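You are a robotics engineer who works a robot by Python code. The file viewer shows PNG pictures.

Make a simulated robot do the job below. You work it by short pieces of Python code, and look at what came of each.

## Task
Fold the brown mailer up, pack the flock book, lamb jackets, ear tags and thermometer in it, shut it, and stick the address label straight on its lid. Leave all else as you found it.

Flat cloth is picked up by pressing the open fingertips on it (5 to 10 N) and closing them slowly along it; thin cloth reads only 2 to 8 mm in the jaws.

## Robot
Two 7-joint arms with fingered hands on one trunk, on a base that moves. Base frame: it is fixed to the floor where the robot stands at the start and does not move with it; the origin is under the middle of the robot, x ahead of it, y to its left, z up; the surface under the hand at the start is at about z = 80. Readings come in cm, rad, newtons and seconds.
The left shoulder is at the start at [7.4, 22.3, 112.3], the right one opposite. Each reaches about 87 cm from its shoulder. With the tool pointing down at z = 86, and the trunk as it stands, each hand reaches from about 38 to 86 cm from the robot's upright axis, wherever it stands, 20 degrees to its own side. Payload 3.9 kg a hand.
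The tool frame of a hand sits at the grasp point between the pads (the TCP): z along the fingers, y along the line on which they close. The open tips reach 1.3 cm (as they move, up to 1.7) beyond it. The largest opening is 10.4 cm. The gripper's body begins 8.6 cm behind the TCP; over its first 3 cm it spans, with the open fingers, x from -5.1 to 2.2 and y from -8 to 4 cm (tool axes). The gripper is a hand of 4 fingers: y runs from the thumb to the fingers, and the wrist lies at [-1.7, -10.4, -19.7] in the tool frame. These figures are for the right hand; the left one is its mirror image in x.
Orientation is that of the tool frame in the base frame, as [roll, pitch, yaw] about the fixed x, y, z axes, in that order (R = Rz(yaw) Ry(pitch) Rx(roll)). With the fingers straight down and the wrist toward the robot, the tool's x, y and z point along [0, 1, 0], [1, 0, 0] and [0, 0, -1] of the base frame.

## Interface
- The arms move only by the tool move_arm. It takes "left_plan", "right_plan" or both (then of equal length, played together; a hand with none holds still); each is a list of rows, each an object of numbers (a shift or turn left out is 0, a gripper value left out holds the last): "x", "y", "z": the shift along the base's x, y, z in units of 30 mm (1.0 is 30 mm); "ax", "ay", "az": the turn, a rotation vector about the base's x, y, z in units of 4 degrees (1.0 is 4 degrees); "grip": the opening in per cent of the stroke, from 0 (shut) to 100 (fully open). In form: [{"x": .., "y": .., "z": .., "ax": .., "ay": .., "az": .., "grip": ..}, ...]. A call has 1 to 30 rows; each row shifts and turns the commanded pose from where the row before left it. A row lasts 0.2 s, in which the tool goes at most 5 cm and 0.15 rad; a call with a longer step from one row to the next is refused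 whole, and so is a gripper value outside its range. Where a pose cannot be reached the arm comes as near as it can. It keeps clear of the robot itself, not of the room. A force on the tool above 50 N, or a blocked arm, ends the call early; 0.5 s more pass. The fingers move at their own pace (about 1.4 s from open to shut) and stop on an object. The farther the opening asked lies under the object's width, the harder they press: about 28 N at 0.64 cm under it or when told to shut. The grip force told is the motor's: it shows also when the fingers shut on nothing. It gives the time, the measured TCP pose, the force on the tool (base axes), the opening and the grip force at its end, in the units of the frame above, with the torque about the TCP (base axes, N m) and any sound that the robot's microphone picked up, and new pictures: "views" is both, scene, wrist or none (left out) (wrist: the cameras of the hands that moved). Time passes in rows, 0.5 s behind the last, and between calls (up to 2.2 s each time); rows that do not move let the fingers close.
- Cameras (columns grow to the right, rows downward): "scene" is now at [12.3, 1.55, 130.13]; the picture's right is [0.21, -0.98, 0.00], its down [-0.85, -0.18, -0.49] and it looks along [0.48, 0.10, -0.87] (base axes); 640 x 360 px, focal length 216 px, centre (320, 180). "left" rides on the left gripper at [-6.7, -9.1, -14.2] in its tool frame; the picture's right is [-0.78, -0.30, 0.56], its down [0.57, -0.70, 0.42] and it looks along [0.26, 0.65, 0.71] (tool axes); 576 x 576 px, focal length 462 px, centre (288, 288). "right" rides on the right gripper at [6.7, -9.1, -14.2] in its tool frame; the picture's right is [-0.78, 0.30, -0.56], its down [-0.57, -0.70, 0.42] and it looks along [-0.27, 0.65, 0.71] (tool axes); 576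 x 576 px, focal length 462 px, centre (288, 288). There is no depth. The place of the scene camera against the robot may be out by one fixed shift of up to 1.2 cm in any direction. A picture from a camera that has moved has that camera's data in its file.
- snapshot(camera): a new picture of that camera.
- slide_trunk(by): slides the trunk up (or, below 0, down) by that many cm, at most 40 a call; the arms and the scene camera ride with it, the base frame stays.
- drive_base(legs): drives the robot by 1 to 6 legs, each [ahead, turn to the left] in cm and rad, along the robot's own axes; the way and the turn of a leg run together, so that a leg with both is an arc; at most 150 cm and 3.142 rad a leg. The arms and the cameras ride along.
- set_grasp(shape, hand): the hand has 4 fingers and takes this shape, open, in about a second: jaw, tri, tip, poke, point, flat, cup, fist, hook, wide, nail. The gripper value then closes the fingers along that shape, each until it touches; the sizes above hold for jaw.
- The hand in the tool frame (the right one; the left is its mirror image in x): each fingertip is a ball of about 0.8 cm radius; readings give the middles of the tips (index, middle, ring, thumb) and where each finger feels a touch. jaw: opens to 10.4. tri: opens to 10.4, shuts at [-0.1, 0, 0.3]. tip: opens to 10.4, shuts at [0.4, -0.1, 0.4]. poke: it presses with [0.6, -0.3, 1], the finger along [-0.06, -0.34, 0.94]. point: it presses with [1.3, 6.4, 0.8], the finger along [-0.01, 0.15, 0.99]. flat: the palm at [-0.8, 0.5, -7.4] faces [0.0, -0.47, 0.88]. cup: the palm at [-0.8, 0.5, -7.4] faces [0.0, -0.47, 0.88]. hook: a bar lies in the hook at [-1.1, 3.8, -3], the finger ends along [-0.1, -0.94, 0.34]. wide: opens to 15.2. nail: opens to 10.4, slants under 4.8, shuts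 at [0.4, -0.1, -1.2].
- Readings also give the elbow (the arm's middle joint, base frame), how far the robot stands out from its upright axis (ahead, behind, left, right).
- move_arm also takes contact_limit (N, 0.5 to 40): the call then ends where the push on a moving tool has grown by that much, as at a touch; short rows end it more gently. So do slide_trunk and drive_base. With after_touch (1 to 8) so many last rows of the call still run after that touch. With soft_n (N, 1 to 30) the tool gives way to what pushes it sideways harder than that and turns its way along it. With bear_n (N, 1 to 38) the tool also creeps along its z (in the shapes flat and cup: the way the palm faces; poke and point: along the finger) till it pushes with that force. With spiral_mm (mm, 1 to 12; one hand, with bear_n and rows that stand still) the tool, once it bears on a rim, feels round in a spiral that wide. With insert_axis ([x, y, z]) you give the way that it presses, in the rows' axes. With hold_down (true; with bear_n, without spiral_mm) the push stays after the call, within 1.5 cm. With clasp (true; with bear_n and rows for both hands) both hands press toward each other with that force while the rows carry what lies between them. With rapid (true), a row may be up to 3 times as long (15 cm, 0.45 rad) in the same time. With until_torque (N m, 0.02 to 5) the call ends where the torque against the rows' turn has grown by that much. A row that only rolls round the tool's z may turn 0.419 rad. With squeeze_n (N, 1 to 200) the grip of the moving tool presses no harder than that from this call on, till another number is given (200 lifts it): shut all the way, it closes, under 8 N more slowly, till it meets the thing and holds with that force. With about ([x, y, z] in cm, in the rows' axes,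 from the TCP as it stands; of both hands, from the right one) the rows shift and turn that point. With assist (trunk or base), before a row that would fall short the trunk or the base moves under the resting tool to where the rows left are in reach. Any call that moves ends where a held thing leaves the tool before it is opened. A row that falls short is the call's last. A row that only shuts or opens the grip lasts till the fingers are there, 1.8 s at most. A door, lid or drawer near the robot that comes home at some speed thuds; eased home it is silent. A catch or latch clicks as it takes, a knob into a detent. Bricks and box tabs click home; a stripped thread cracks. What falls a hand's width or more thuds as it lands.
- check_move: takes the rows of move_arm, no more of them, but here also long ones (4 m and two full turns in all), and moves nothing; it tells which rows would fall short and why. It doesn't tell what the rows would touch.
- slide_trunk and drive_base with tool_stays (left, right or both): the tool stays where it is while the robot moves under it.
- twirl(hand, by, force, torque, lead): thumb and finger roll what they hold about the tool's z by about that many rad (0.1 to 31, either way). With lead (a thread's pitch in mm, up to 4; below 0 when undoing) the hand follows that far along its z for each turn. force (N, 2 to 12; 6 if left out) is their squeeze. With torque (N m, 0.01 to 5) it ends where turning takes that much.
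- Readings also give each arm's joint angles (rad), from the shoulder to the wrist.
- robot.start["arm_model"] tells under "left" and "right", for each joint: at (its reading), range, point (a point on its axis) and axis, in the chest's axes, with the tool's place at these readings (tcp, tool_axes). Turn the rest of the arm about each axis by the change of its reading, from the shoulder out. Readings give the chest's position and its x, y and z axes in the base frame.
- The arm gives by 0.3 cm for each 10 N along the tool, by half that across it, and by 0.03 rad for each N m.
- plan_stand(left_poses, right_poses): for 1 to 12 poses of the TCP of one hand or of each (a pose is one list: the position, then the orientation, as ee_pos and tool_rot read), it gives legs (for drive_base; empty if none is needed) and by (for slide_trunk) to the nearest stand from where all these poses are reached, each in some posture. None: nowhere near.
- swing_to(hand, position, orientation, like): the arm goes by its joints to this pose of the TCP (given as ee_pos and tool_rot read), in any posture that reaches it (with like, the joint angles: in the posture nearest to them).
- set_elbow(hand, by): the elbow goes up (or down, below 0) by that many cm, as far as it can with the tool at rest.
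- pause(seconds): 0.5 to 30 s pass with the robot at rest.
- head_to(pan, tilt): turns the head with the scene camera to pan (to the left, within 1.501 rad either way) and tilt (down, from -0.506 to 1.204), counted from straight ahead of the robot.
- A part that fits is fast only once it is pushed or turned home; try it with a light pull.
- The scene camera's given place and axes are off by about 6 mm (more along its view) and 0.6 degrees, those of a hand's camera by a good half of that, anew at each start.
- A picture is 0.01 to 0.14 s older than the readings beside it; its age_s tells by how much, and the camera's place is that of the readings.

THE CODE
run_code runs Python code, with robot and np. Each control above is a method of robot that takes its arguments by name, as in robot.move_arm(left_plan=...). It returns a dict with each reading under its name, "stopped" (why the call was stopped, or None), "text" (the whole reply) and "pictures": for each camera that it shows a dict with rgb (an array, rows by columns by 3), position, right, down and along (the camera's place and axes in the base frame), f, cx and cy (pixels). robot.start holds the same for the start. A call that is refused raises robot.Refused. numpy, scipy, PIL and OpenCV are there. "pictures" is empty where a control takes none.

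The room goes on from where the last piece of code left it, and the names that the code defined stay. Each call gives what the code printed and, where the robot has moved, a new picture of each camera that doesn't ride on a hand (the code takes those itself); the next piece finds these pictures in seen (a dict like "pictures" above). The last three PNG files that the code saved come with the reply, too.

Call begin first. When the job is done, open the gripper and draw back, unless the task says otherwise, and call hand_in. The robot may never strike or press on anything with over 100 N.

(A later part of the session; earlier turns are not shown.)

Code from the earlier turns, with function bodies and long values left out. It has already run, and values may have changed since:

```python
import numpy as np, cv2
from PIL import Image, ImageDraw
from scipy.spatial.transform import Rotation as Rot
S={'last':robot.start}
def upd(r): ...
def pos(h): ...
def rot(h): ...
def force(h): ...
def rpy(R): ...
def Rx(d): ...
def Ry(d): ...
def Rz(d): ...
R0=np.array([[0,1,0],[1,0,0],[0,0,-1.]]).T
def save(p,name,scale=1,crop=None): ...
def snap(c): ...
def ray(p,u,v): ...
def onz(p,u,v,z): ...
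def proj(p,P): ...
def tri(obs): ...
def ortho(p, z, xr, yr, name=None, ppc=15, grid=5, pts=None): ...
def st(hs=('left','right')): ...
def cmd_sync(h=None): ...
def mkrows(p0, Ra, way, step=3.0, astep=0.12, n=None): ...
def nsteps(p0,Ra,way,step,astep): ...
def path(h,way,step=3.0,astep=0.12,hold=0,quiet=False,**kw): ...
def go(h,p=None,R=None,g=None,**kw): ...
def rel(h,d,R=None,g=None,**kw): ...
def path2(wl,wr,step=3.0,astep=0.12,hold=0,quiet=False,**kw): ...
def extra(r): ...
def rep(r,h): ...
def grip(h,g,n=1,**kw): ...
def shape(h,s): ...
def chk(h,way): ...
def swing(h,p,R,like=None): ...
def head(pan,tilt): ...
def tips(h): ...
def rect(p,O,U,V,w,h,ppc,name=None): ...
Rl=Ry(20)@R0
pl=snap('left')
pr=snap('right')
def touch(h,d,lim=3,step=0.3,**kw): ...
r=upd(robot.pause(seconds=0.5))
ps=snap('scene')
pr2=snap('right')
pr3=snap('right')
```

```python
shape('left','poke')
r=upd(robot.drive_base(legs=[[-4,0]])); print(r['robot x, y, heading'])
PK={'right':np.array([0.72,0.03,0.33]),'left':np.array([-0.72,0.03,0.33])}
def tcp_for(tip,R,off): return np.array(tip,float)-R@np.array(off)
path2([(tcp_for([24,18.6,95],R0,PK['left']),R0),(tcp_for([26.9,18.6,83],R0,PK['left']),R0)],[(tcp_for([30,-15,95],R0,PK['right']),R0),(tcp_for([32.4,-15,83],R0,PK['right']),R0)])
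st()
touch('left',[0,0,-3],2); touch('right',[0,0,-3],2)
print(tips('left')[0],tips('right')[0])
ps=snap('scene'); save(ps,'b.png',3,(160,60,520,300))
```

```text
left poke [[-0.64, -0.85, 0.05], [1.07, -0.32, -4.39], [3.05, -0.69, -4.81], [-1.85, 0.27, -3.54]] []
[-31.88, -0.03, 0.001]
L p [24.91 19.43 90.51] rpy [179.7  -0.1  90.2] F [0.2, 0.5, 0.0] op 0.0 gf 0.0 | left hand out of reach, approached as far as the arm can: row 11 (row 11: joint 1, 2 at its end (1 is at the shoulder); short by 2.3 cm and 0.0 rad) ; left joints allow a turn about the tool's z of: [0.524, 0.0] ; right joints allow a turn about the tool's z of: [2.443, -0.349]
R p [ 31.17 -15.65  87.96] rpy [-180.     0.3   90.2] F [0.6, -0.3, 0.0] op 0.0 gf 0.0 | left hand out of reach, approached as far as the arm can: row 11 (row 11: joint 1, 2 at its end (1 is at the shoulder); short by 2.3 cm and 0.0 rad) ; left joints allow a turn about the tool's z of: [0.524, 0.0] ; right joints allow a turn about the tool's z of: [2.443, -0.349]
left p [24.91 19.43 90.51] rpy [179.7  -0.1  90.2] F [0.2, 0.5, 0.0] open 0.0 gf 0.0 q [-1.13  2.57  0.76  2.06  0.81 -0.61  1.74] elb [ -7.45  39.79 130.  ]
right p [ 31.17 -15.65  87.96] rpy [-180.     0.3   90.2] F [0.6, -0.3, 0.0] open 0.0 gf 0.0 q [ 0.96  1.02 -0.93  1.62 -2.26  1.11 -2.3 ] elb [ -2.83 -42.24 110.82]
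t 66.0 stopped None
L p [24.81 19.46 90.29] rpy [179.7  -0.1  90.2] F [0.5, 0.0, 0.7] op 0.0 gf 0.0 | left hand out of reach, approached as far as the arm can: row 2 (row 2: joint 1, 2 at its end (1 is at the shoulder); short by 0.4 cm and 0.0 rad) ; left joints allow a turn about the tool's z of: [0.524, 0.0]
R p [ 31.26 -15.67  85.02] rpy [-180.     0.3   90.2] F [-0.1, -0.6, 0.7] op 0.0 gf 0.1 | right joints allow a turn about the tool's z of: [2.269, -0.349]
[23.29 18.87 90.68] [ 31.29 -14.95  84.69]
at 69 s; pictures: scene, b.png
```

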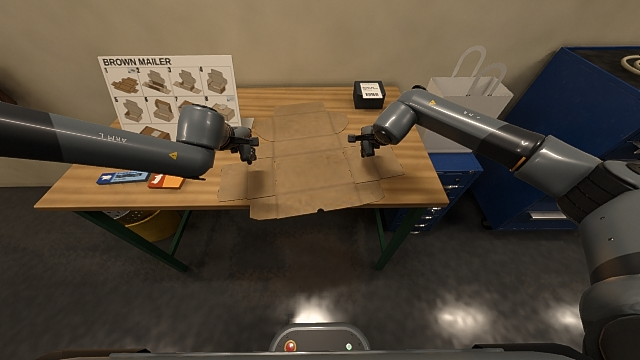

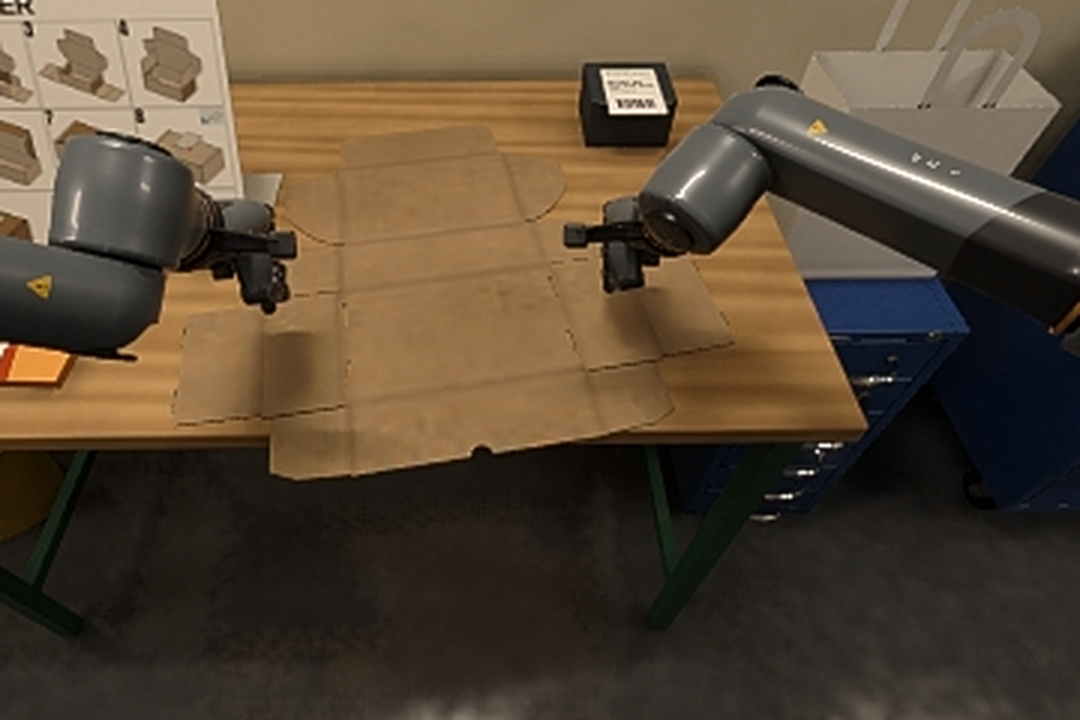

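```python
lib3 = r'''
from scipy.optimize import least_squares
AM=robot.start['arm_model']
def _rv(a,t):
    K=np.array([[0,-a[2],a[1]],[a[2],0,-a[0]],[-a[1],a[0],0]]);return np.eye(3)+np.sin(t)*K+(1-np.cos(t))*K@K
_M={}
for _h in ('left','right'):
    m=AM[_h]; ax=np.array(m['axis']); ax/=np.linalg.norm(ax,axis=1)[:,None]
    _M[_h]=dict(at=np.array(m['at']),pt=np.array(m['point']),ax=ax,tcp=np.array(m['tcp']),R=np.array(m['tool_axes']).T,lo=np.array(m['range'])[:,0],hi=np.array(m['range'])[:,1])
def chest():
    return np.array(S['last']['chest position'],float),np.array(S['last']['chest axes'],float).T
def fk(h,q,ch=None,full=False):
    m=_M[h]; c,Rc=chest() if ch is None else ch
    R=Rc.copy();t=np.array(c,float).copy();pts=[];axs=[]
    for i in range(7):
        pts.append(R@m['pt'][i]+t);axs.append(R@m['ax'][i])
        Ri=_rv(m['ax'][i],q[i]-m['at'][i])
        t=t+R@(m['pt'][i]-Ri@m['pt'][i]);R=R@Ri
    p=R@m['tcp']+t;Rt=R@m['R']
    return (p,Rt,np.array(pts),np.array(axs)) if full else (p,Rt)
def ik1(h,p,R,q0,ch=None,it=60,center=0.0):
    m=_M[h];q=np.array(q0,float).copy();mid=(m['lo']+m['hi'])/2;half=(m['hi']-m['lo'])/2
    for k in range(it):
        pp,Rt,pts,axs=fk(h,q,ch,True)
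        e=np.r_[(p-pp)/30,Rot.from_matrix(R@Rt.T).as_rotvec()]
        J=np.r_[np.cross(axs,pp-pts).T/30,axs.T]
        Ji=J.T@np.linalg.inv(J@J.T+1e-3*np.eye(6))
        dq=Ji@e
        if center and k<it-10:
            u=(q-mid)/half; dq+=(np.eye(7)-np.linalg.pinv(J)@J)@(-center*u**5/half)
        elif np.linalg.norm(e)<1e-4: break
        n=np.abs(dq).max()
        if n>0.4: dq*=0.4/n
        q=np.clip(q+dq,m['lo'],m['hi'])
    pp,Rt=fk(h,q,ch)
    return q,np.linalg.norm(np.r_[(p-pp)/30,Rot.from_matrix(R@Rt.T).as_rotvec()])
def margin(h,q):
    m=_M[h];return float(np.minimum(q-m['lo'],m['hi']-q).min())
def iks(h,p,R,ch=None,n=24,show=True):
    m=_M[h];rng=np.random.default_rng(0);out=[]
    for i in range(n):
        q,e=ik1(h,np.array(p,float),R,rng.uniform(m['lo'],m['hi']),ch,it=70,center=0.6)
        if e<2e-3 and not any(np.abs(q-o).max()<0.5 for o in out): out.append(q)
    out.sort(key=lambda q:-margin(h,q))
    if show:
        for q in out:
            pts=fk(h,q,ch,True)[2]; print(h[0],q,'m %.2f'%margin(h,q),'elb',pts[3],'wr',pts[5])
    return out
def qof(h): return np.array(S['last'][h+'_joint angles'],float)
class Short(Exception): pass
_rep0=rep
def rep(r,h):
    ex=[l for l in extra(r) if 'joints allow' not in l]
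    print(h[0].upper(),'p',np.array(r[h+'_ee_pos']),'rpy',np.round(np.degrees(r[h+'_tool_rot']),1),'F',r[h+'_contact_force'],'op',r[h+'_opening'],'gf',r[h+'_gripper_force'],'mg %.2f'%margin(h,np.array(r[h+'_joint angles'])),'|',' ; '.join(ex))
    if 'out of reach' in r['text'] or 'blocked' in (r['stopped'] or ''): raise Short('short')
'''
open('/workdir/lib3.py','w').write(lib3)
exec(lib3)
for h in ('left','right'):
    print(fk(h,qof(h))[0],pos(h))
print(chest())
iks('left',[24,18,86],R0);iks('right',[24,-18,86],R0)
ch=(np.array([-32,0,105.]),np.eye(3))
iks('left',[24,18,86],R0,ch);iks('right',[24,-18,86],R0,ch)
```

```text
[24.72 19.56 90.26] [24.81 19.47 90.29]
[ 31.11 -15.63  85.15] [ 31.26 -15.67  85.02]
(array([-31.84,  -0.02, 116.59]), array([[ 1., -0.,  0.],
       [ 0.,  1.,  0.],
       [-0.,  0.,  1.]]))
l [ 1.06  1.27 -1.21  1.89 -2.24  0.98 -2.06] m 0.62 elb [ -6.28  45.65 116.25] wr [ 13.55  19.68 105.65]
l [ 0.19  0.17 -0.28  2.    0.   -1.52  0.37] m 0.49 elb [-16.27  26.2   89.03] wr [ 13.55  19.68 105.65]
l [ 0.41  0.9  -0.7   2.1   0.42 -1.32  1.  ] m 0.42 elb [-12.04  42.9  100.22] wr [ 13.55  19.68 105.65]
l [ 0.97  1.27 -1.37  2.15  0.57 -1.03  1.43] m 0.37 elb [ -7.48  46.29 114.48] wr [ 13.55  19.68 105.65]
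r [ 1.05  1.27 -1.21  1.89 -2.24  0.99 -2.06] m 0.62 elb [ -6.23 -45.69 116.22] wr [ 13.55 -19.68 105.65]
r [ 0.19  0.18 -0.28  2.01  0.   -1.52  0.37] m 0.49 elb [-16.25 -26.31  89.03] wr [ 13.55 -19.68 105.65]
r [ 0.41  0.9  -0.7   2.1   0.42 -1.32  1.  ] m 0.41 elb [-12.01 -42.93 100.19] wr [ 13.55 -19.68 105.65]
r [ 0.97  1.28 -1.37  2.15  0.57 -1.03  1.44] m 0.36 elb [ -7.42 -46.33 114.5 ] wr [ 13.55 -19.68 105.65]
l [ 1.24  1.39 -1.14  1.94 -1.98  1.12 -2.18] m 0.57 elb [ -7.66  46.29 109.72] wr [ 13.55  19.68 105.65]
l [ 0.57  0.93 -0.53  2.2   0.65 -1.57  0.95] m 0.31 elb [-8.73 42.9  91.68] wr [ 13.55  19.68 105.65]
l [ 1.    1.35 -1.05  2.26  0.88 -1.23  1.26] m 0.26 elb [ -8.53  47.05 105.49] wr [ 13.55  19.68 105.65]
l [ 0.43  0.09 -0.16  2.08  0.   -1.85  0.29] m 0.16 elb [-9.65 23.36 80.02] wr [ 13.55  19.68 105.65]
l [-0.92  2.51  0.78  2.15  1.11 -0.69  1.54] m 0.05 elb [-10.29  40.13 121.6 ] wr [ 13.55  19.68 105.65]
l [-0.94  2.55  0.86  1.78 -1.57  0.67 -2.14] m 0.02 elb [ -9.48  39.27 121.7 ] wr [ 13.55  19.68 105.65]
l [ 0.48 -0.33  0.4   2.14  2.86  1.8   2.74] m 0.00 elb [-10.5   12.83  81.3 ] wr [ 13.55  19.68 105.65]
r [ 1.24  1.39 -1.14  1.94 -1.98  1.12 -2.18] m 0.57 elb [ -7.65 -46.31 109.72] wr [ 13.55 -19.68 105.65]
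r [ 0.57  0.93 -0.53  2.2   0.65 -1.58  0.95] m 0.31 elb [ -8.72 -42.89  91.64] wr [ 13.55 -19.68 105.65]
r [ 1.    1.35 -1.05  2.26  0.88 -1.23  1.26] m 0.26 elb [ -8.51 -47.06 105.44] wr [ 13.55 -19.68 105.65]
r [ 0.43  0.09 -0.16  2.08  0.   -1.85  0.29] m 0.16 elb [ -9.65 -23.38  80.03] wr [ 13.55 -19.68 105.65]
r [-0.92  2.51  0.78  2.15  1.11 -0.69  1.54] m 0.05 elb [-10.29 -40.15 121.59] wr [ 13.55 -19.68 105.65]
r [-0.94  2.55  0.86  1.78 -1.57  0.67 -2.14] m 0.02 elb [ -9.48 -39.28 121.69] wr [ 13.55 -19.68 105.65]
r [ 0.48 -0.33  0.39  2.14  2.86  1.8   2.74] m 0.00 elb [-10.51 -12.85  81.3 ] wr [ 13.55 -19.68 105.65]
at 69 s; pictures: none, as the robot has not moved
```

```python
go('left',[16,25,105],R0)
sol=iks('left',[16,25,103],R0)
q,e=ik1('left',np.array([16,25,103.]),R0,[0.6,0.9,-0.5,2.1,0.6,-1.5,1.0],center=0.6);print(q,e)
swing('left',[16,25,103],R0,like=q); st()
```

```text
L p [ 16.1   24.88 104.86] rpy [179.9   0.1  89.6] F [0.3, 0.1, 0.3] op 0.0 gf 0.1 mg 0.06 | 
l [-0.31  2.09  0.4   2.11 -1.55  0.85 -2.35] m 0.41 elb [-20.6   47.09 131.09] wr [  5.55  26.68 122.65]
l [ 0.53  1.76 -0.34  2.17 -1.73  1.11 -2.37] m 0.34 elb [-19.32  50.2  123.4 ] wr [  5.55  26.68 122.65]
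l [ 1.03  1.85 -0.89  2.2  -1.7   1.02 -2.35] m 0.32 elb [-19.68  49.53 126.33] wr [  5.55  26.68 122.65]
l [-0.4   1.98  0.45  2.47  1.23 -0.95  1.2 ] m 0.04 elb [-21.46  48.63 128.3 ] wr [  5.55  26.68 122.65]
l [ 0.24  1.56 -0.12  2.51  1.09 -1.3   1.07] m 0.01 elb [-19.39  50.91 116.97] wr [  5.55  26.68 122.65]
[ 0.24  1.62 -0.14  2.51  1.12 -1.25  1.09] 1.3517036409839922e-06
L p [ 15.92  24.92 103.  ] rpy [179.9   0.   90. ] F [-0.4, -1.1, 0.3] op 0.0 gf 0.0 mg 0.00 | 
left p [ 15.92  24.92 103.  ] rpy [179.9   0.   90. ] F [-0.4, -1.1, 0.3] open 0.0 gf 0.0 q [ 0.24  1.6  -0.12  2.51  1.13 -1.28  1.08] elb [-19.65  50.75 117.87]
right p [ 31.24 -15.64  84.99] rpy [179.9  -0.1  90.1] F [-0.2, -0.8, -1.5] open 0.0 gf 0.0 q [ 0.93  0.99 -0.95  1.59 -2.3   1.06 -2.29] elb [ -3.01 -41.53 109.35]
t 73.5 stopped None
at 74 s; pictures: scene
```

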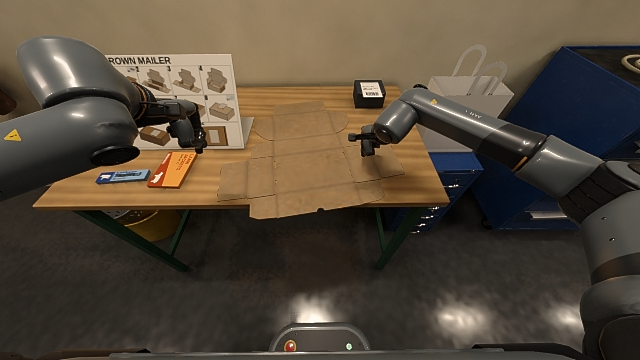

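```python
def tip(h,i=0): return tips(h)[i]
def off(h,i=0): return np.array(S['last'][h+'_fingertips'][i],float)
def gotip(h,t,R=None,i=0,**kw):
    R=rot(h) if R is None else R
    return go(h,tcp_for(t,R,off(h,i)),R,**kw)
gotip('left',[26.9,18.6,95],R0)
gotip('left',[26.9,18.6,82.5],R0); gotip('right',[32.4,-15,82.5],R0)
print(off('left'),off('right'))
touch('left',[0,0,-3],2); touch('right',[0,0,-3],2)
print(tip('left'),tip('right'));st()
```

```text
L p [28.38 19.04 94.66] rpy [179.9   0.   90.1] F [0.3, -0.4, 0.7] op 0.0 gf 0.2 mg 0.46 | 
L p [28.47 19.24 82.11] rpy [-179.7   -0.1   89.7] F [0.0, 0.1, 0.0] op 0.0 gf 0.0 mg 0.61 | 
R p [ 32.24 -15.8   82.83] rpy [-179.8   -0.2   89.5] F [-0.5, 0.0, -0.8] op 0.0 gf 0.0 mg 0.54 | 
[-0.59 -1.52 -0.4 ] [0.72 0.03 0.33]
L p [28.44 19.2  81.07] rpy [180.    0.1  89.6] F [-1.7, -0.6, 4.9] op 0.0 gf 0.1 mg 0.64 | left_touch: [[-1.01, -0.95, 0.6], -, -, -] ; stopped in row 6 (left hand): the force on the tool changed by as much as was asked; the commanded pose now lies on the row's line, as far along as the tool got
R p [ 32.13 -15.67  81.4 ] rpy [179.9  -0.1  89.5] F [0.2, 0.3, 1.0] op 0.0 gf 0.1 mg 0.52 | left_touch: [[-0.97, -0.83, 0.85], -, -, -] ; right_touch: [[1.12, 0.35, 1.08], -, -, -] ; stopped in row 7 (right hand): the force on the tool changed by as much as was asked; the commanded pose now lies on the row's line, as far along as the tool got
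[27.82 18.65 81.12] [ 32.02 -15.    81.1 ]
left p [28.68 19.24 81.06] rpy [179.9   0.2  89.6] F [1.1, -0.3, 1.5] open 0.0 gf 0.0 q [ 0.57  0.96 -0.92  1.88  0.47 -1.09  1.07] elb [ -8.86  42.89 102.76]
right p [ 32.13 -15.67  81.4 ] rpy [179.9  -0.1  89.5] F [0.2, 0.3, 1.0] open 0.0 gf 0.1 q [ 0.9   0.94 -0.99  1.5  -2.34  1.   -2.29] elb [ -2.41 -40.34 108.16]
t 81.2 stopped stopped in row 7 (right hand): the force on the tool changed by as much as was asked; the commanded pose now lies on the row's line, as far along as the tool got
at 81 s; pictures: scene
```

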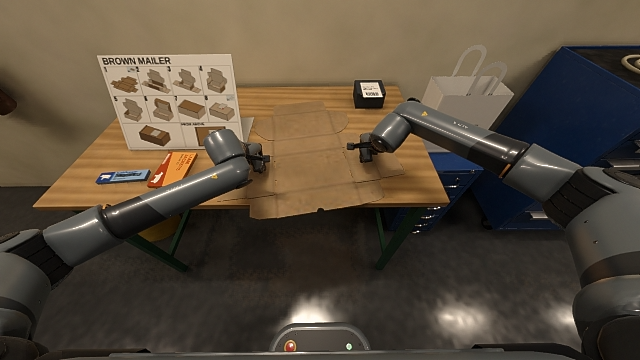

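```python
print(S['last']['left_fingertips'])
rel('left',[-6,0,10])
for s in ['jaw','point','flat','hook','nail','wide','poke']:
    shape('left',s)
    r=upd(robot.pause(seconds=1)); print('   ',r['left_fingertips'],r['left_opening'])
```

```text
[[-0.6, -0.86, -0.06], [1.15, -0.36, -4.62], [2.98, -0.7, -5.34], [-1.94, 0.49, -3.24]]
L p [22.69 19.16 91.22] rpy [179.9   0.1  89.7] F [0.1, -0.3, 0.4] op 0.0 gf 0.0 mg 0.27 | right_touch: [[1.1, 0.3, 1.07], -, -, -]
left jaw [[-1.22, 5.57, 0.31], [1.12, 5.4, 0.35], [3.37, 5.37, 0.17], [-0.07, -5.65, 0.18]] ['right_touch: [[1.08, 0.24, 1.16], -, -, -]']
    [[-1.2, 5.95, 0.3], [1.09, 5.97, 0.37], [3.51, 5.98, 0.12], [-0.08, -6.0, 0.1]] 10.41
left point [[-1.29, 6.72, -0.14], [1.06, -0.73, -5.35], [3.04, -0.93, -5.75], [-2.19, 3.17, -2.67]] ['right_touch: [[1.08, 0.44, 1.08], -, -, -]']
    [[-1.23, 6.25, -0.04], [1.07, -0.78, -5.62], [2.97, -1.06, -6.26], [-1.9, 3.08, -2.6]] 0.0
left flat [[-1.64, 9.35, -2.11], [1.12, 10.09, -1.5], [3.72, 9.09, -1.73], [-4.21, 5.52, -4.55]] ['right_touch: [[1.23, 0.46, 1.14], -, -, -]']
    [[-1.64, 9.35, -2.11], [1.16, 10.64, -1.88], [3.86, 9.69, -2.41], [-4.17, 5.59, -4.67]] 0.0
left hook [[-0.97, 3.39, -1.47], [1.04, 4.01, -0.88], [3.34, 3.56, -1.24], [-4.78, 5.05, -4.27]] ['right_touch: [[1.25, 0.65, 1.19], -, -, -]']
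    [[-0.94, 3.38, -1.6], [1.08, 3.7, -1.03], [3.27, 3.18, -1.47], [-4.99, 4.74, -4.12]] 3.98
left nail [[-1.21, 5.76, 0.39], [1.08, -0.32, -4.41], [2.99, -0.56, -4.98], [-0.68, -5.44, 0.25]] ['right_touch: [[1.16, 0.6, 1.13], -, -, -]']
    [[-1.2, 5.77, 0.31], [1.06, -0.31, -4.45], [3.0, -0.63, -5.41], [0.03, -5.95, 0.16]] 10.2
left wide [[-1.54, 8.24, -1.28], [1.1, 7.67, -1.03], [3.6, 7.48, -1.22], [0.03, -8.48, -1.37]] ['right_touch: [[1.18, 0.6, 1.13], -, -, -]']
    [[-1.56, 8.29, -1.47], [1.13, 8.33, -1.35], [3.75, 8.37, -1.65], [0.03, -8.48, -1.37]] 15.12
left poke [[-0.72, 0.59, 0.49], [1.09, -0.28, -4.09], [2.98, -0.58, -4.79], [-1.1, 0.04, -3.68]] ['right_touch: [[1.23, 0.57, 1.16], -, -, -]']
    [[-0.73, 0.05, 0.32], [1.03, -0.34, -4.58], [2.99, -0.78, -5.38], [-0.73, -0.34, -3.97]] 0.0
at 97 s; pictures: scene
```

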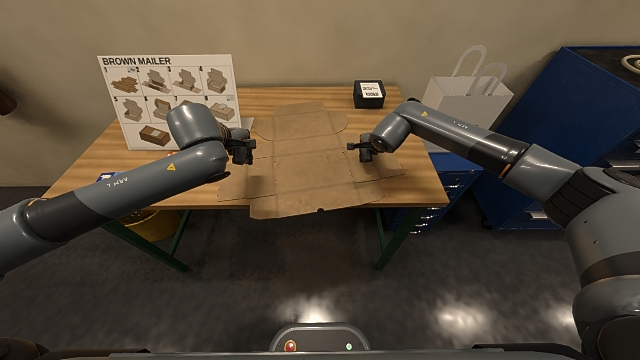

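```python
gotip('left',[26.9,18.6,82.3],R0)
touch('left',[0,0,-3],2)
path2([(pos('left')+[0,0,-0.2],None)],[(pos('right')+[0,0,-0.2],None)],hold=3)
print(tip('left'),tip('right'))
```

```text
L p [26.84 19.5  82.31] rpy [-179.9    0.2   90.1] F [0.4, 0.4, 0.1] op 0.0 gf 0.1 mg 0.55 | right_touch: [[1.23, 0.59, 1.22], -, -, -]
L p [26.79 19.56 81.53] rpy [-180.     0.2   90.1] F [0.2, 0.1, 0.7] op 0.0 gf 0.1 mg 0.57 | left_touch: [[-1.08, 0.16, 1.17], -, -, -] ; right_touch: [[1.2, 0.54, 1.2], -, -, -] ; stopped in row 5 (left hand): the force on the tool changed by as much as was asked; the commanded pose now lies on the row's line, as far along as the tool got
L p [26.82 19.55 81.51] rpy [179.9   0.2  90.1] F [0.7, 0.7, 2.9] op 0.0 gf 0.2 mg 0.57 | left_touch: [[-1.13, 0.29, 1.11], -, -, -] ; right_touch: [[1.15, 0.65, 1.16], -, -, -]
R p [ 32.16 -15.59  81.46] rpy [179.7  -0.1  89.5] F [0.1, -0.4, 3.2] op 0.0 gf 0.1 mg 0.52 | left_touch: [[-1.13, 0.29, 1.11], -, -, -] ; right_touch: [[1.15, 0.65, 1.16], -, -, -]
[26.76 18.85 81.14] [ 32.43 -14.86  81.08]
at 101 s; pictures: scene
```

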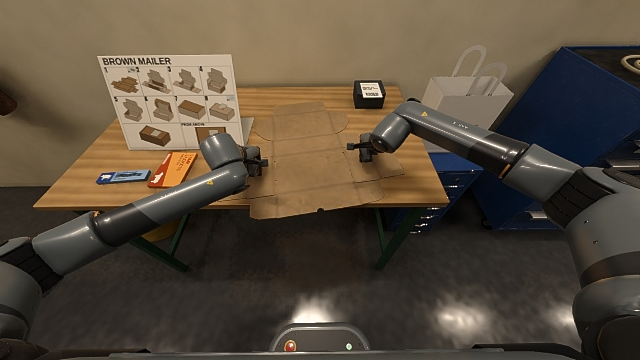

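```python
dl=np.array([21.6-26.8,14.1-18.85,-0.1]);dr=np.array([21.7-32.4,-20.1+14.86,-0.1])
path2([(pos('left')+dl,None)],[(pos('right')+dr,None)],step=0.8,hold=2)
print(tip('left'),tip('right'))
path2([(pos('left')+[0,0,5],None),(np.array([16,20,106]),None)],[(pos('right')+[0,0,5],None),(np.array([16,-24,106]),None)])
pl=snap('left');pr=snap('right');ps=snap('scene')
def ortho2(ps_,z,xr,yr,name,ppc=14):
    ims=[ortho(p,z,xr,yr,None,ppc) for p in ps_]
    W=sum(i.width for i in ims);I=Image.new('RGB',(W,ims[0].height));x=0
    for i in ims: I.paste(i,(x,0));x+=i.width
    I.save(name)
ortho(pl,80.3,(0,65),(-20,35),'a.png',ppc=14)
ortho(pr,80.3,(0,65),(-40,15),'b.png',ppc=14)
ortho(ps,80.3,(0,70),(-42,45),'c.png',ppc=12)
```

```text
L p [21.56 14.63 81.49] rpy [179.8   0.2  90.1] F [1.3, 1.1, 5.5] op 0.0 gf 0.0 mg 0.41 | left_touch: [[-1.1, 0.28, 1.15], -, -, -] ; right_touch: [[0.75, 0.16, 0.98], -, -, -]
R p [ 21.56 -21.01  81.29] rpy [179.9  -0.1  89.5] F [2.5, 1.8, 2.6] op 0.0 gf 0.1 mg 0.49 | left_touch: [[-1.1, 0.28, 1.15], -, -, -] ; right_touch: [[0.75, 0.16, 0.98], -, -, -]
[21.61 13.91 81.2 ] [ 21.58 -20.23  80.98]
L p [ 16.26  20.13 105.6 ] rpy [-179.8    0.1   90.2] F [-0.3, -0.3, 0.5] op 0.0 gf 0.1 mg 0.01 | 
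R p [ 16.16 -23.84 105.89] rpy [179.9  -0.1  89.5] F [-0.3, -0.5, -0.4] op 0.0 gf 0.0 mg 0.34 |
at 107 s; pictures: scene, a.png, b.png, c.png
```

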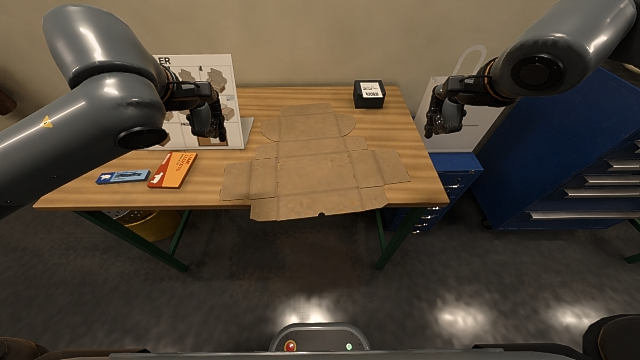

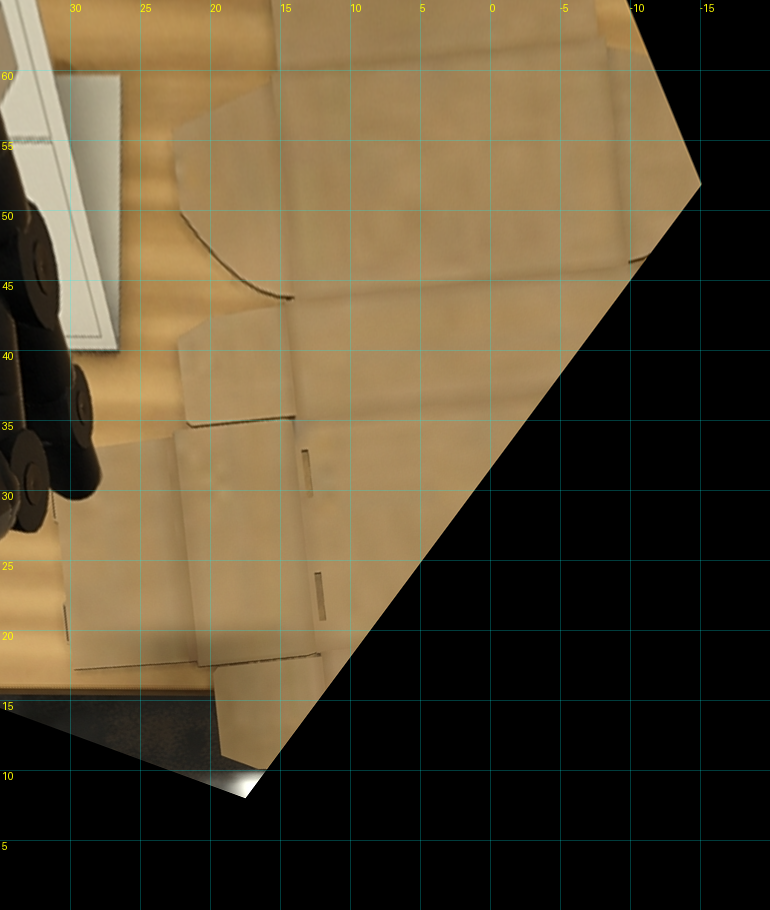

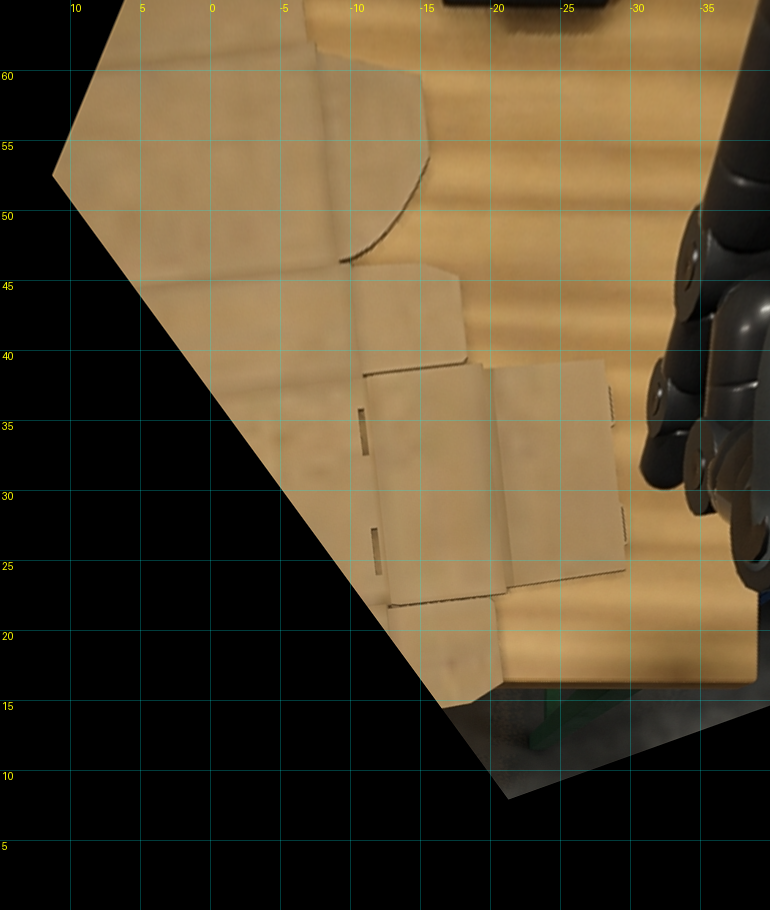

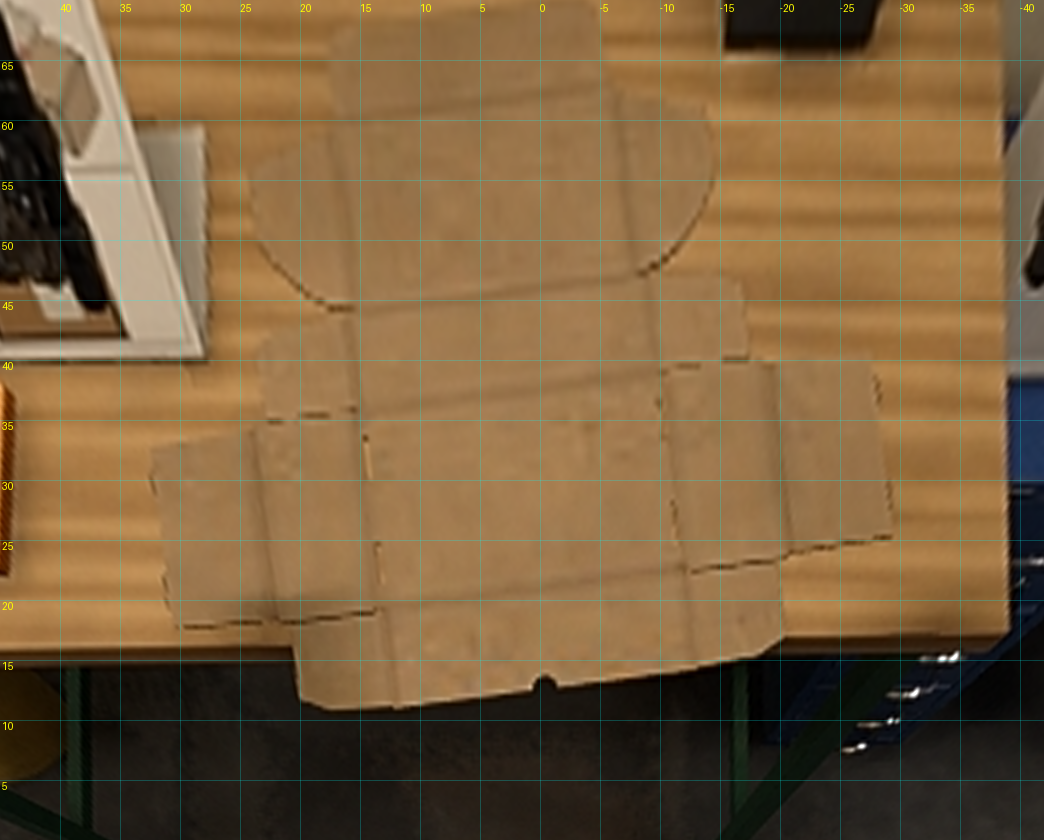

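```python
BF={'c':np.array([28.4,0.6,80.15]),'a':6.1}
def B(u,w,z=0): return BF['c']+Rz(BF['a'])@np.array([u,w,z],float)
def Binv(P): return (np.array(P,float)-BF['c'])@Rz(BF['a'])
FLAT={'right':np.array([-1.16,10.64,-1.88]),'left':np.array([1.16,10.64,-1.88])}
Rf=Rz(6)@Ry(-28)@R0
for bx,cz in [(-45,112),(-48,108)]:
    ch=(np.array([bx,0,cz],float),np.eye(3)); print(bx,cz)
    for t in [B(-13.6,2,-1.6),B(-3,2,5)]:
        iks('right',tcp_for(t,Rf,FLAT['right']),Rf,ch);print()
    iks('left',B(5.5,6,1.2),Rz(-50)@R0,ch)
```

```text
-45 112
r [ 0.5   0.58 -1.38  1.78 -0.6  -1.19  1.69] m 0.74 elb [-22.78 -34.46  90.06] wr [-12.09  -2.19  84.34]
r [ 0.17  0.41 -0.8   1.97  2.65  1.02 -2.13] m 0.21 elb [-30.81 -31.77  85.42] wr [-12.1   -2.19  84.34]
r [ 1.81  0.13 -2.28  1.78 -2.73  1.31 -0.51] m 0.13 elb [ -8.27 -13.27 116.85] wr [-12.09  -2.19  84.34]

r [ 0.73  0.53 -1.27  1.65 -0.32 -1.11  1.57] m 0.86 elb [-16.74 -32.03  93.77] wr [-1.55 -1.07 90.94]
r [ 1.74  0.44 -2.03  1.64 -2.77  1.08 -0.93] m 0.09 elb [ -7.16 -21.85 118.  ] wr [-1.55 -1.07 90.94]

-48 108
r [ 0.65  0.62 -1.4   1.83 -0.44 -1.22  1.68] m 0.68 elb [-22.18 -34.89  89.07] wr [-12.09  -2.19  84.34]
r [ 0.12  0.25 -0.89  1.76 -0.72 -0.96  1.14] m 0.65 elb [-35.43 -27.09  79.85] wr [-12.09  -2.19  84.34]
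r [ 1.87  0.25 -2.23  1.81 -2.72  1.24 -0.61] m 0.14 elb [-11.04 -16.01 115.99] wr [-12.09  -2.19  84.34]
r [ 0.24  0.4  -0.72  1.97  2.77  1.06 -2.23] m 0.09 elb [-31.42 -31.22  81.94] wr [-12.1   -2.19  84.34]

r [ 0.76  0.5  -1.16  1.64 -0.23 -1.1   1.44] m 0.87 elb [-18.81 -31.1   90.31] wr [-1.55 -1.07 90.94]
r [ 1.73  0.53 -1.93  1.61 -2.73  1.02 -1.1 ] m 0.13 elb [-10.42 -24.39 114.84] wr [-1.55 -1.07 90.94]
at 107 s; pictures: none, as the robot has not moved
```

```python
Rf=Rz(15)@Ry(-28)@R0
for bx,cz in [(-40,112)]:
    ch=(np.array([bx,0,cz],float),np.eye(3)); print(bx,cz)
    for t in [B(-13.6,0,-1.6),B(-3,0,5)]:
        iks('right',tcp_for(t,Rf,FLAT['right']),Rf,ch);print()
    iks('left',B(6,8,1.2),Rz(-15)@Ry(-5)@R0,ch)
r=upd(robot.drive_base(legs=[[-8,0]])); print(r['robot x, y, heading'])
r=upd(robot.slide_trunk(by=112-chest()[0][2])); st()
shape('right','jaw');shape('right','flat')
```

```text
-40 112
r [-0.18  0.39 -0.85  1.92 -0.81 -0.67  1.08] m 0.59 elb [-36.65 -31.25  84.58] wr [-11.03  -8.33  84.34]
r [ 0.39  0.79 -1.38  1.96 -0.71 -1.01  1.69] m 0.56 elb [-21.59 -40.2   91.9 ] wr [-11.03  -8.33  84.34]
r [-0.61 -0.3  -0.27  1.96 -2.75  0.43  2.31] m 0.10 elb [-45.25 -12.09  87.46] wr [-11.03  -8.33  84.34]
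r [ 0.31  0.79 -1.01  2.15  2.77  1.   -1.89] m 0.09 elb [-22.66 -40.48  91.63] wr [-11.03  -8.33  84.34]
r [ 1.89  0.05 -2.43  1.99 -2.86  1.39 -0.29] m 0.00 elb [ -4.27 -10.88 118.2 ] wr [-11.04  -8.33  84.35]

r [ 0.18  0.37 -0.81  1.85 -0.44 -0.84  0.93] m 0.66 elb [-25.4  -30.4   85.08] wr [-0.49 -7.2  90.94]
r [ 0.73  0.8  -1.38  1.89 -0.35 -0.98  1.64] m 0.62 elb [-13.4  -38.69  97.06] wr [-0.49 -7.2  90.94]

l [ 1.21  0.76 -1.42  1.37  0.83 -0.72  0.96] m 1.14 elb [ -5.46  34.29 107.42] wr [ 22.25  13.95 100.02]
l [ 0.79  0.38 -0.61  1.29  0.45 -1.06  0.45] m 0.78 elb [-9.32 28.16 94.87] wr [ 22.25  13.95 100.02]
l [ 1.38  0.74 -1.55  1.02 -1.75  0.58 -2.67] m 0.33 elb [ -4.06  32.55 111.61] wr [ 22.25  13.95 100.02]
[-39.85, 0.04, 0.001]
left p [  8.04  20.13 101.2 ] rpy [-179.9    0.1   90.2] F [-0.1, 0.3, 0.3] open 0.0 gf 0.2 q [ 0.56  1.28 -0.3   2.51  1.04 -1.62  1.12] elb [-20.57  48.19 107.25]
right p [  7.96 -23.89 101.58] rpy [179.9  -0.1  89.5] F [0.2, -0.2, 0.2] open 0.0 gf 0.2 q [ 0.9   1.81 -0.63  2.17 -1.65  1.14 -2.35] elb [-27.25 -49.49 120.75]
t 110.0 stopped None
right jaw [[1.2, 5.58, 0.4], [-1.09, 5.54, 0.39], [-3.42, 5.43, 0.17], [0.13, -5.71, 0.17]] []
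right flat [[1.62, 9.39, -2.14], [-1.14, 10.33, -1.73], [-3.83, 9.53, -2.1], [4.93, 5.07, -4.46]] []
at 112 s; pictures: scene
```

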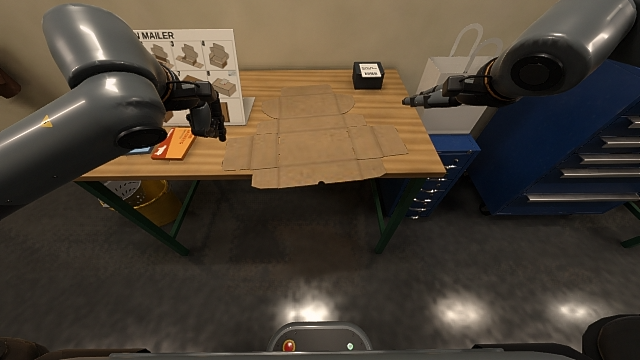

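```python
pT=tcp_for([12,-8,97],Rf,FLAT['right'])
q,e=ik1('right',pT,Rf,[0.5,0.8,-1.3,1.96,-0.6,-1.0,1.6],center=0.6);print(q,e)
swing('right',pT,Rf,like=q)
Rl=Rz(-15)@Ry(-5)@R0
gotip('left',B(6,8,10),Rl); gotip('left',B(6,8,2.3),Rl)
touch('left',[0,0,-3],2); rel('left',[0,0,-0.3],hold=2)
print(Binv(tip('left')))
gotip('right',B(-19,1,5),Rf,i=1); gotip('right',B(-19,1,-1.8),Rf,i=1)
st(); print(Binv(tips('right')))
ps=head(0,0.8); save(ps,'b.png',3,(160,60,520,330))
save(snap('right'),'a.png',1.3)
```

```text
[-0.09  0.8  -0.75  2.51 -0.35 -1.11  0.91] 0.15889863713677352
Traceback (most recent call last):
  File "code21", line 4, in <module>
    swing('right',pT,Rf,like=q)
    ~~~~~^^^^^^^^^^^^^^^^^^^^^^
Refused: it found no way there; nothing moved
at 112 s; pictures: scene
```

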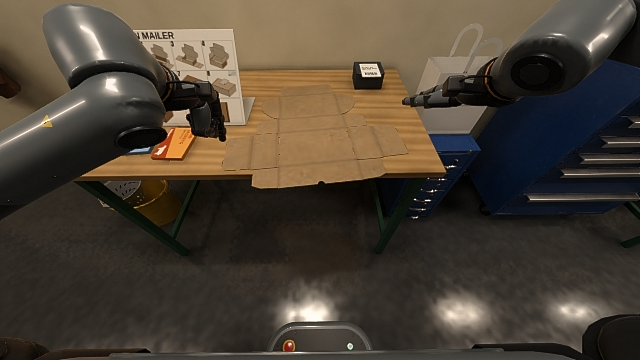

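```python
pT=tcp_for([27,-8,98],Rf,FLAT['right'])
q,e=ik1('right',pT,Rf,[0.5,0.8,-1.3,1.96,-0.6,-1.0,1.6],center=0.6);print(q,e)
swing('right',pT,Rf,like=q); st('right')
gotip('right',B(-17,0,5),Rf,i=1); gotip('right',B(-19,1,-1.8),Rf,i=1)
Rl=Rz(-15)@Ry(-5)@R0
gotip('left',B(4,10,16),Rl); gotip('left',B(6,8,2.3),Rl)
touch('left',[0,0,-3],2); rel('left',[0,0,-0.3],hold=2)
print(Binv(tip('left')))
st(); print(Binv(tips('right')))
ps=head(0,0.8); save(ps,'b.png',3,(160,60,520,330))
save(snap('right'),'a.png',1.3)
```

```text
[ 0.58  1.05 -0.94  2.21  0.02 -0.97  1.26] 5.886935912157733e-06
R p [18.59 -9.19 91.24] rpy [151.9   0.  104.8] F [-0.3, -0.6, -0.3] op 9.59 gf 0.1 mg 0.30 | 
right p [18.59 -9.19 91.24] rpy [151.9   0.  104.8] F [-0.3, -0.6, -0.3] open 9.59 gf 0.1 q [ 0.59  1.05 -0.95  2.21  0.01 -0.97  1.28] elb [-17.35 -44.69 100.46]
t 116.2 stopped None
R p [ 2.93 -2.4  78.49] rpy [151.9   0.  105.4] F [-0.4, -0.8, -0.6] op 9.59 gf 0.1 mg 0.28 | 
R p [ 1.15 -1.39 71.55] rpy [152.    0.1 104.8] F [-0.1, 0.1, -0.2] op 9.59 gf 0.2 mg 0.49 | 
L p [31.25 11.53 96.43] rpy [175.4   0.1  74.7] F [0.3, -0.1, -0.8] op 0.0 gf 0.0 mg 0.78 | 
L p [33.58 10.05 82.81] rpy [174.8   0.   75.2] F [0.1, -0.7, -0.1] op 0.0 gf 0.0 mg 1.02 | 
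L p [33.73  9.84 81.34] rpy [174.8   0.   75.2] F [0.3, -0.3, 0.0] op 0.0 gf 0.1 mg 1.00 | stopped in row 6 (left hand): the force on the tool changed by as much as was asked; the commanded pose now lies on the row's line, as far along as the tool got
L p [33.77  9.82 81.31] rpy [174.6   0.   75.1] F [-0.4, 0.2, 3.0] op 0.0 gf 0.0 mg 1.00 | left_touch: [[-1.11, 0.28, 1.07], -, -, -]
[6.2  8.03 0.88]
left p [33.77  9.82 81.31] rpy [174.6   0.   75.1] F [-0.4, 0.2, 3.0] open 0.0 gf 0.0 q [ 0.91  0.59 -0.92  1.34  0.64 -0.93  0.66] elb [-7.88 32.65 99.63]
right p [ 1.12 -1.42 71.58] rpy [152.1   0.1 104.9] F [0.0, 0.5, 0.6] open 9.59 gf 0.1 q [ 0.21  0.78 -1.36  2.03 -0.84 -1.06  1.63] elb [-25.96 -40.2   90.16]
t 125.2 stopped None
[[-20.43   3.74  -2.02]
 [-18.86   1.18  -1.93]
 [-19.42  -1.85  -1.87]
 [-25.24   5.34  -1.78]]
at 126 s; pictures: scene, b.png, a.png
```

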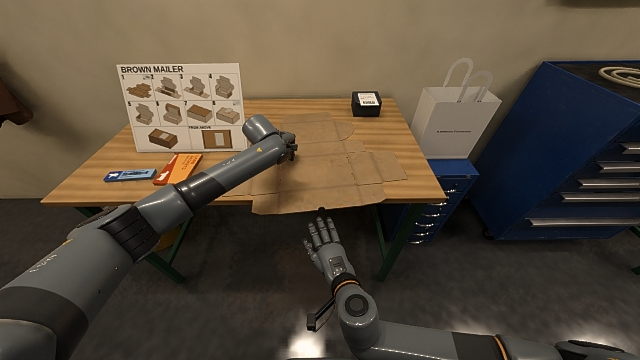

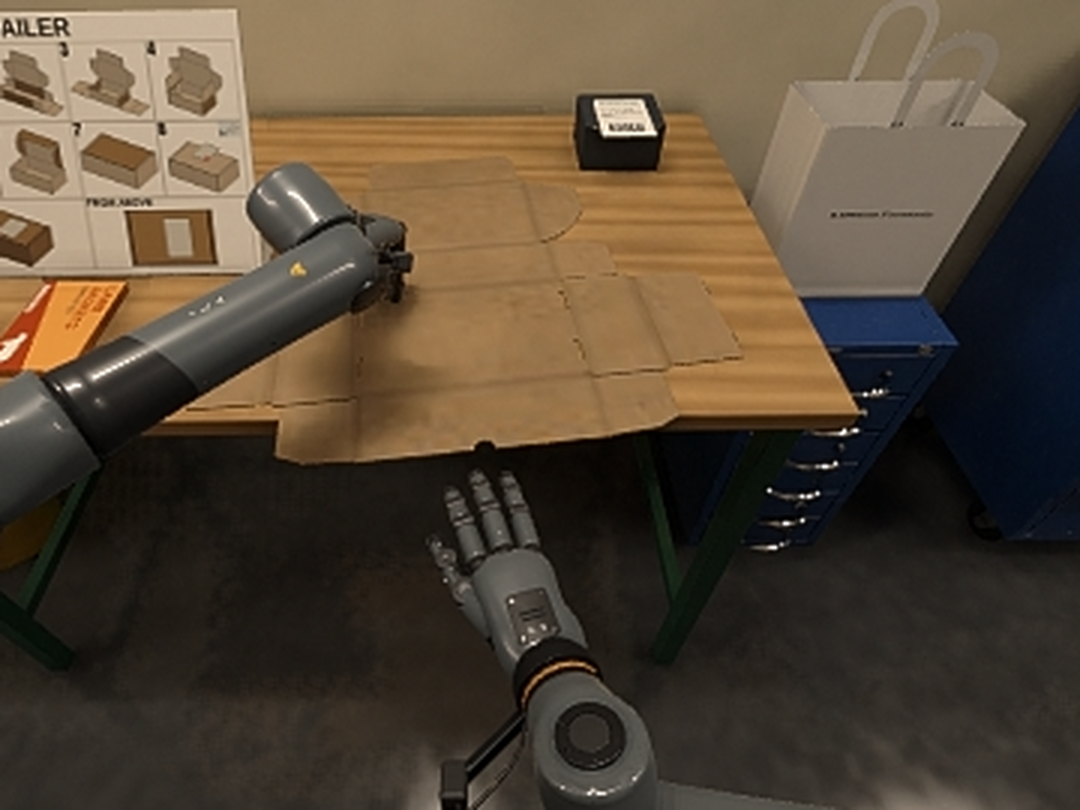

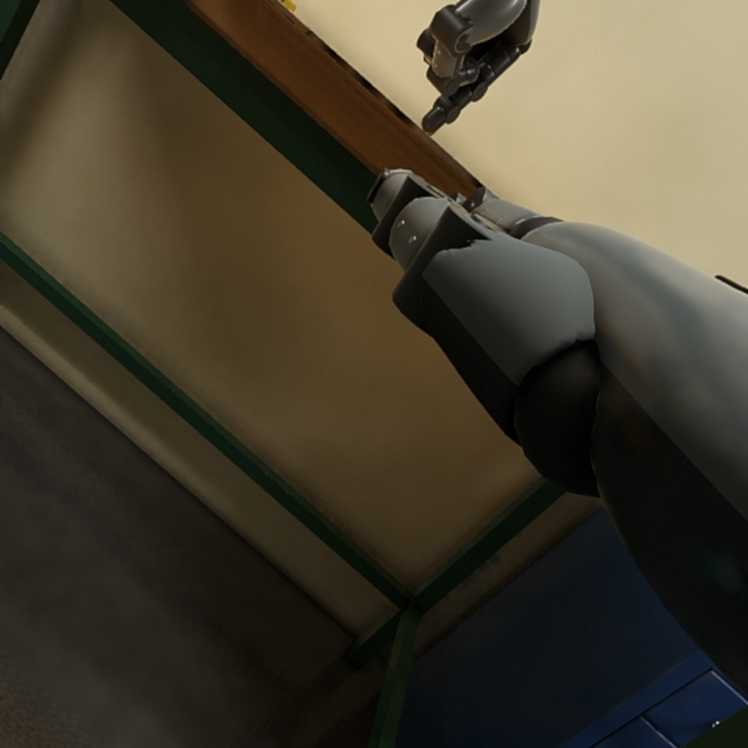

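```python
def fw(th,r=6.3,w=4.0,gap=0.95):
    t=np.radians(th); d=np.array([-np.cos(t),np.sin(t)]);m=np.array([-np.sin(t),-np.cos(t)])
    q=r*d+gap*m
    return B(-8.3+q[0],w,q[1])
gotip('right',B(-14.6,4,-1.8),Rf,i=1,step=1.5)
for th in [0,15,30,45,60,75,90]:
    gotip('right',fw(th),Rf,i=1,step=0.8,hold=3,quiet=True)
    r=S['last'];print(th,Binv(tip('right',1)),r['right_mean force'],r['left_mean force'],r.get('right_touch'),r['stopped'])
save(snap('scene'),'a.png',3,(200,90,460,260))
gotip('right',B(-19,4,5),Rf,i=1,step=1.0,hold=3)
save(snap('scene'),'b.png',3,(200,90,460,260))
save(snap('left'),'c.png',1.3)
```

```text
R p [ 5.11  1.8  71.68] rpy [152.1   0.1 104.9] F [-0.6, 0.3, 0.8] op 9.59 gf 0.0 mg 0.60 | left_touch: [[-1.1, 0.19, 1.12], -, -, -] ; right_touch: [-, [-1.21, 9.25, -4.53], -, -]
0 [-14.64   3.97  -0.86] [0.01, 0.16, -0.95] [0.7, 0.21, 4.47] [None, [-1.24, 9.4, -4.25], None, None] None
15 [-14.68   3.92   0.85] [-0.02, -0.46, -0.99] [0.75, 0.65, 5.63] [None, [-1.26, 9.53, -4.38], None, None] None
30 [-14.21   4.14   2.27] [-0.47, -0.75, -1.13] [0.08, 1.0, 7.51] [None, [-1.3, 9.27, -4.42], None, None] None
45 [-13.6    4.01   3.78] [-0.93, 0.28, -1.83] [0.08, 1.0, 8.41] [None, [-1.19, 9.96, -3.77], None, None] None
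60 [-12.02   3.88   5.09] [-1.06, -0.58, -2.11] [1.39, 1.31, 10.03] [None, [-1.15, 10.03, -3.7], None, None] None
75 [-11.     4.05   5.62] [-2.33, -0.25, -1.54] [5.23, 0.0, 10.35] [None, [-1.22, 10.05, -3.77], None, None] None
90 [-9.    4.02  6.25] [-2.31, -0.44, -2.42] [5.47, -0.92, 9.85] [None, [-1.29, 11.21, -2.29], None, None] None
R p [ 0.61  1.46 78.53] rpy [151.7   0.3 104.6] F [-0.1, 0.3, 0.1] op 9.59 gf 0.0 mg 0.32 | left_touch: [[-1.09, -0.23, 1.0], -, -, -]
at 141 s; pictures: scene, a.png, b.png, c.png
```

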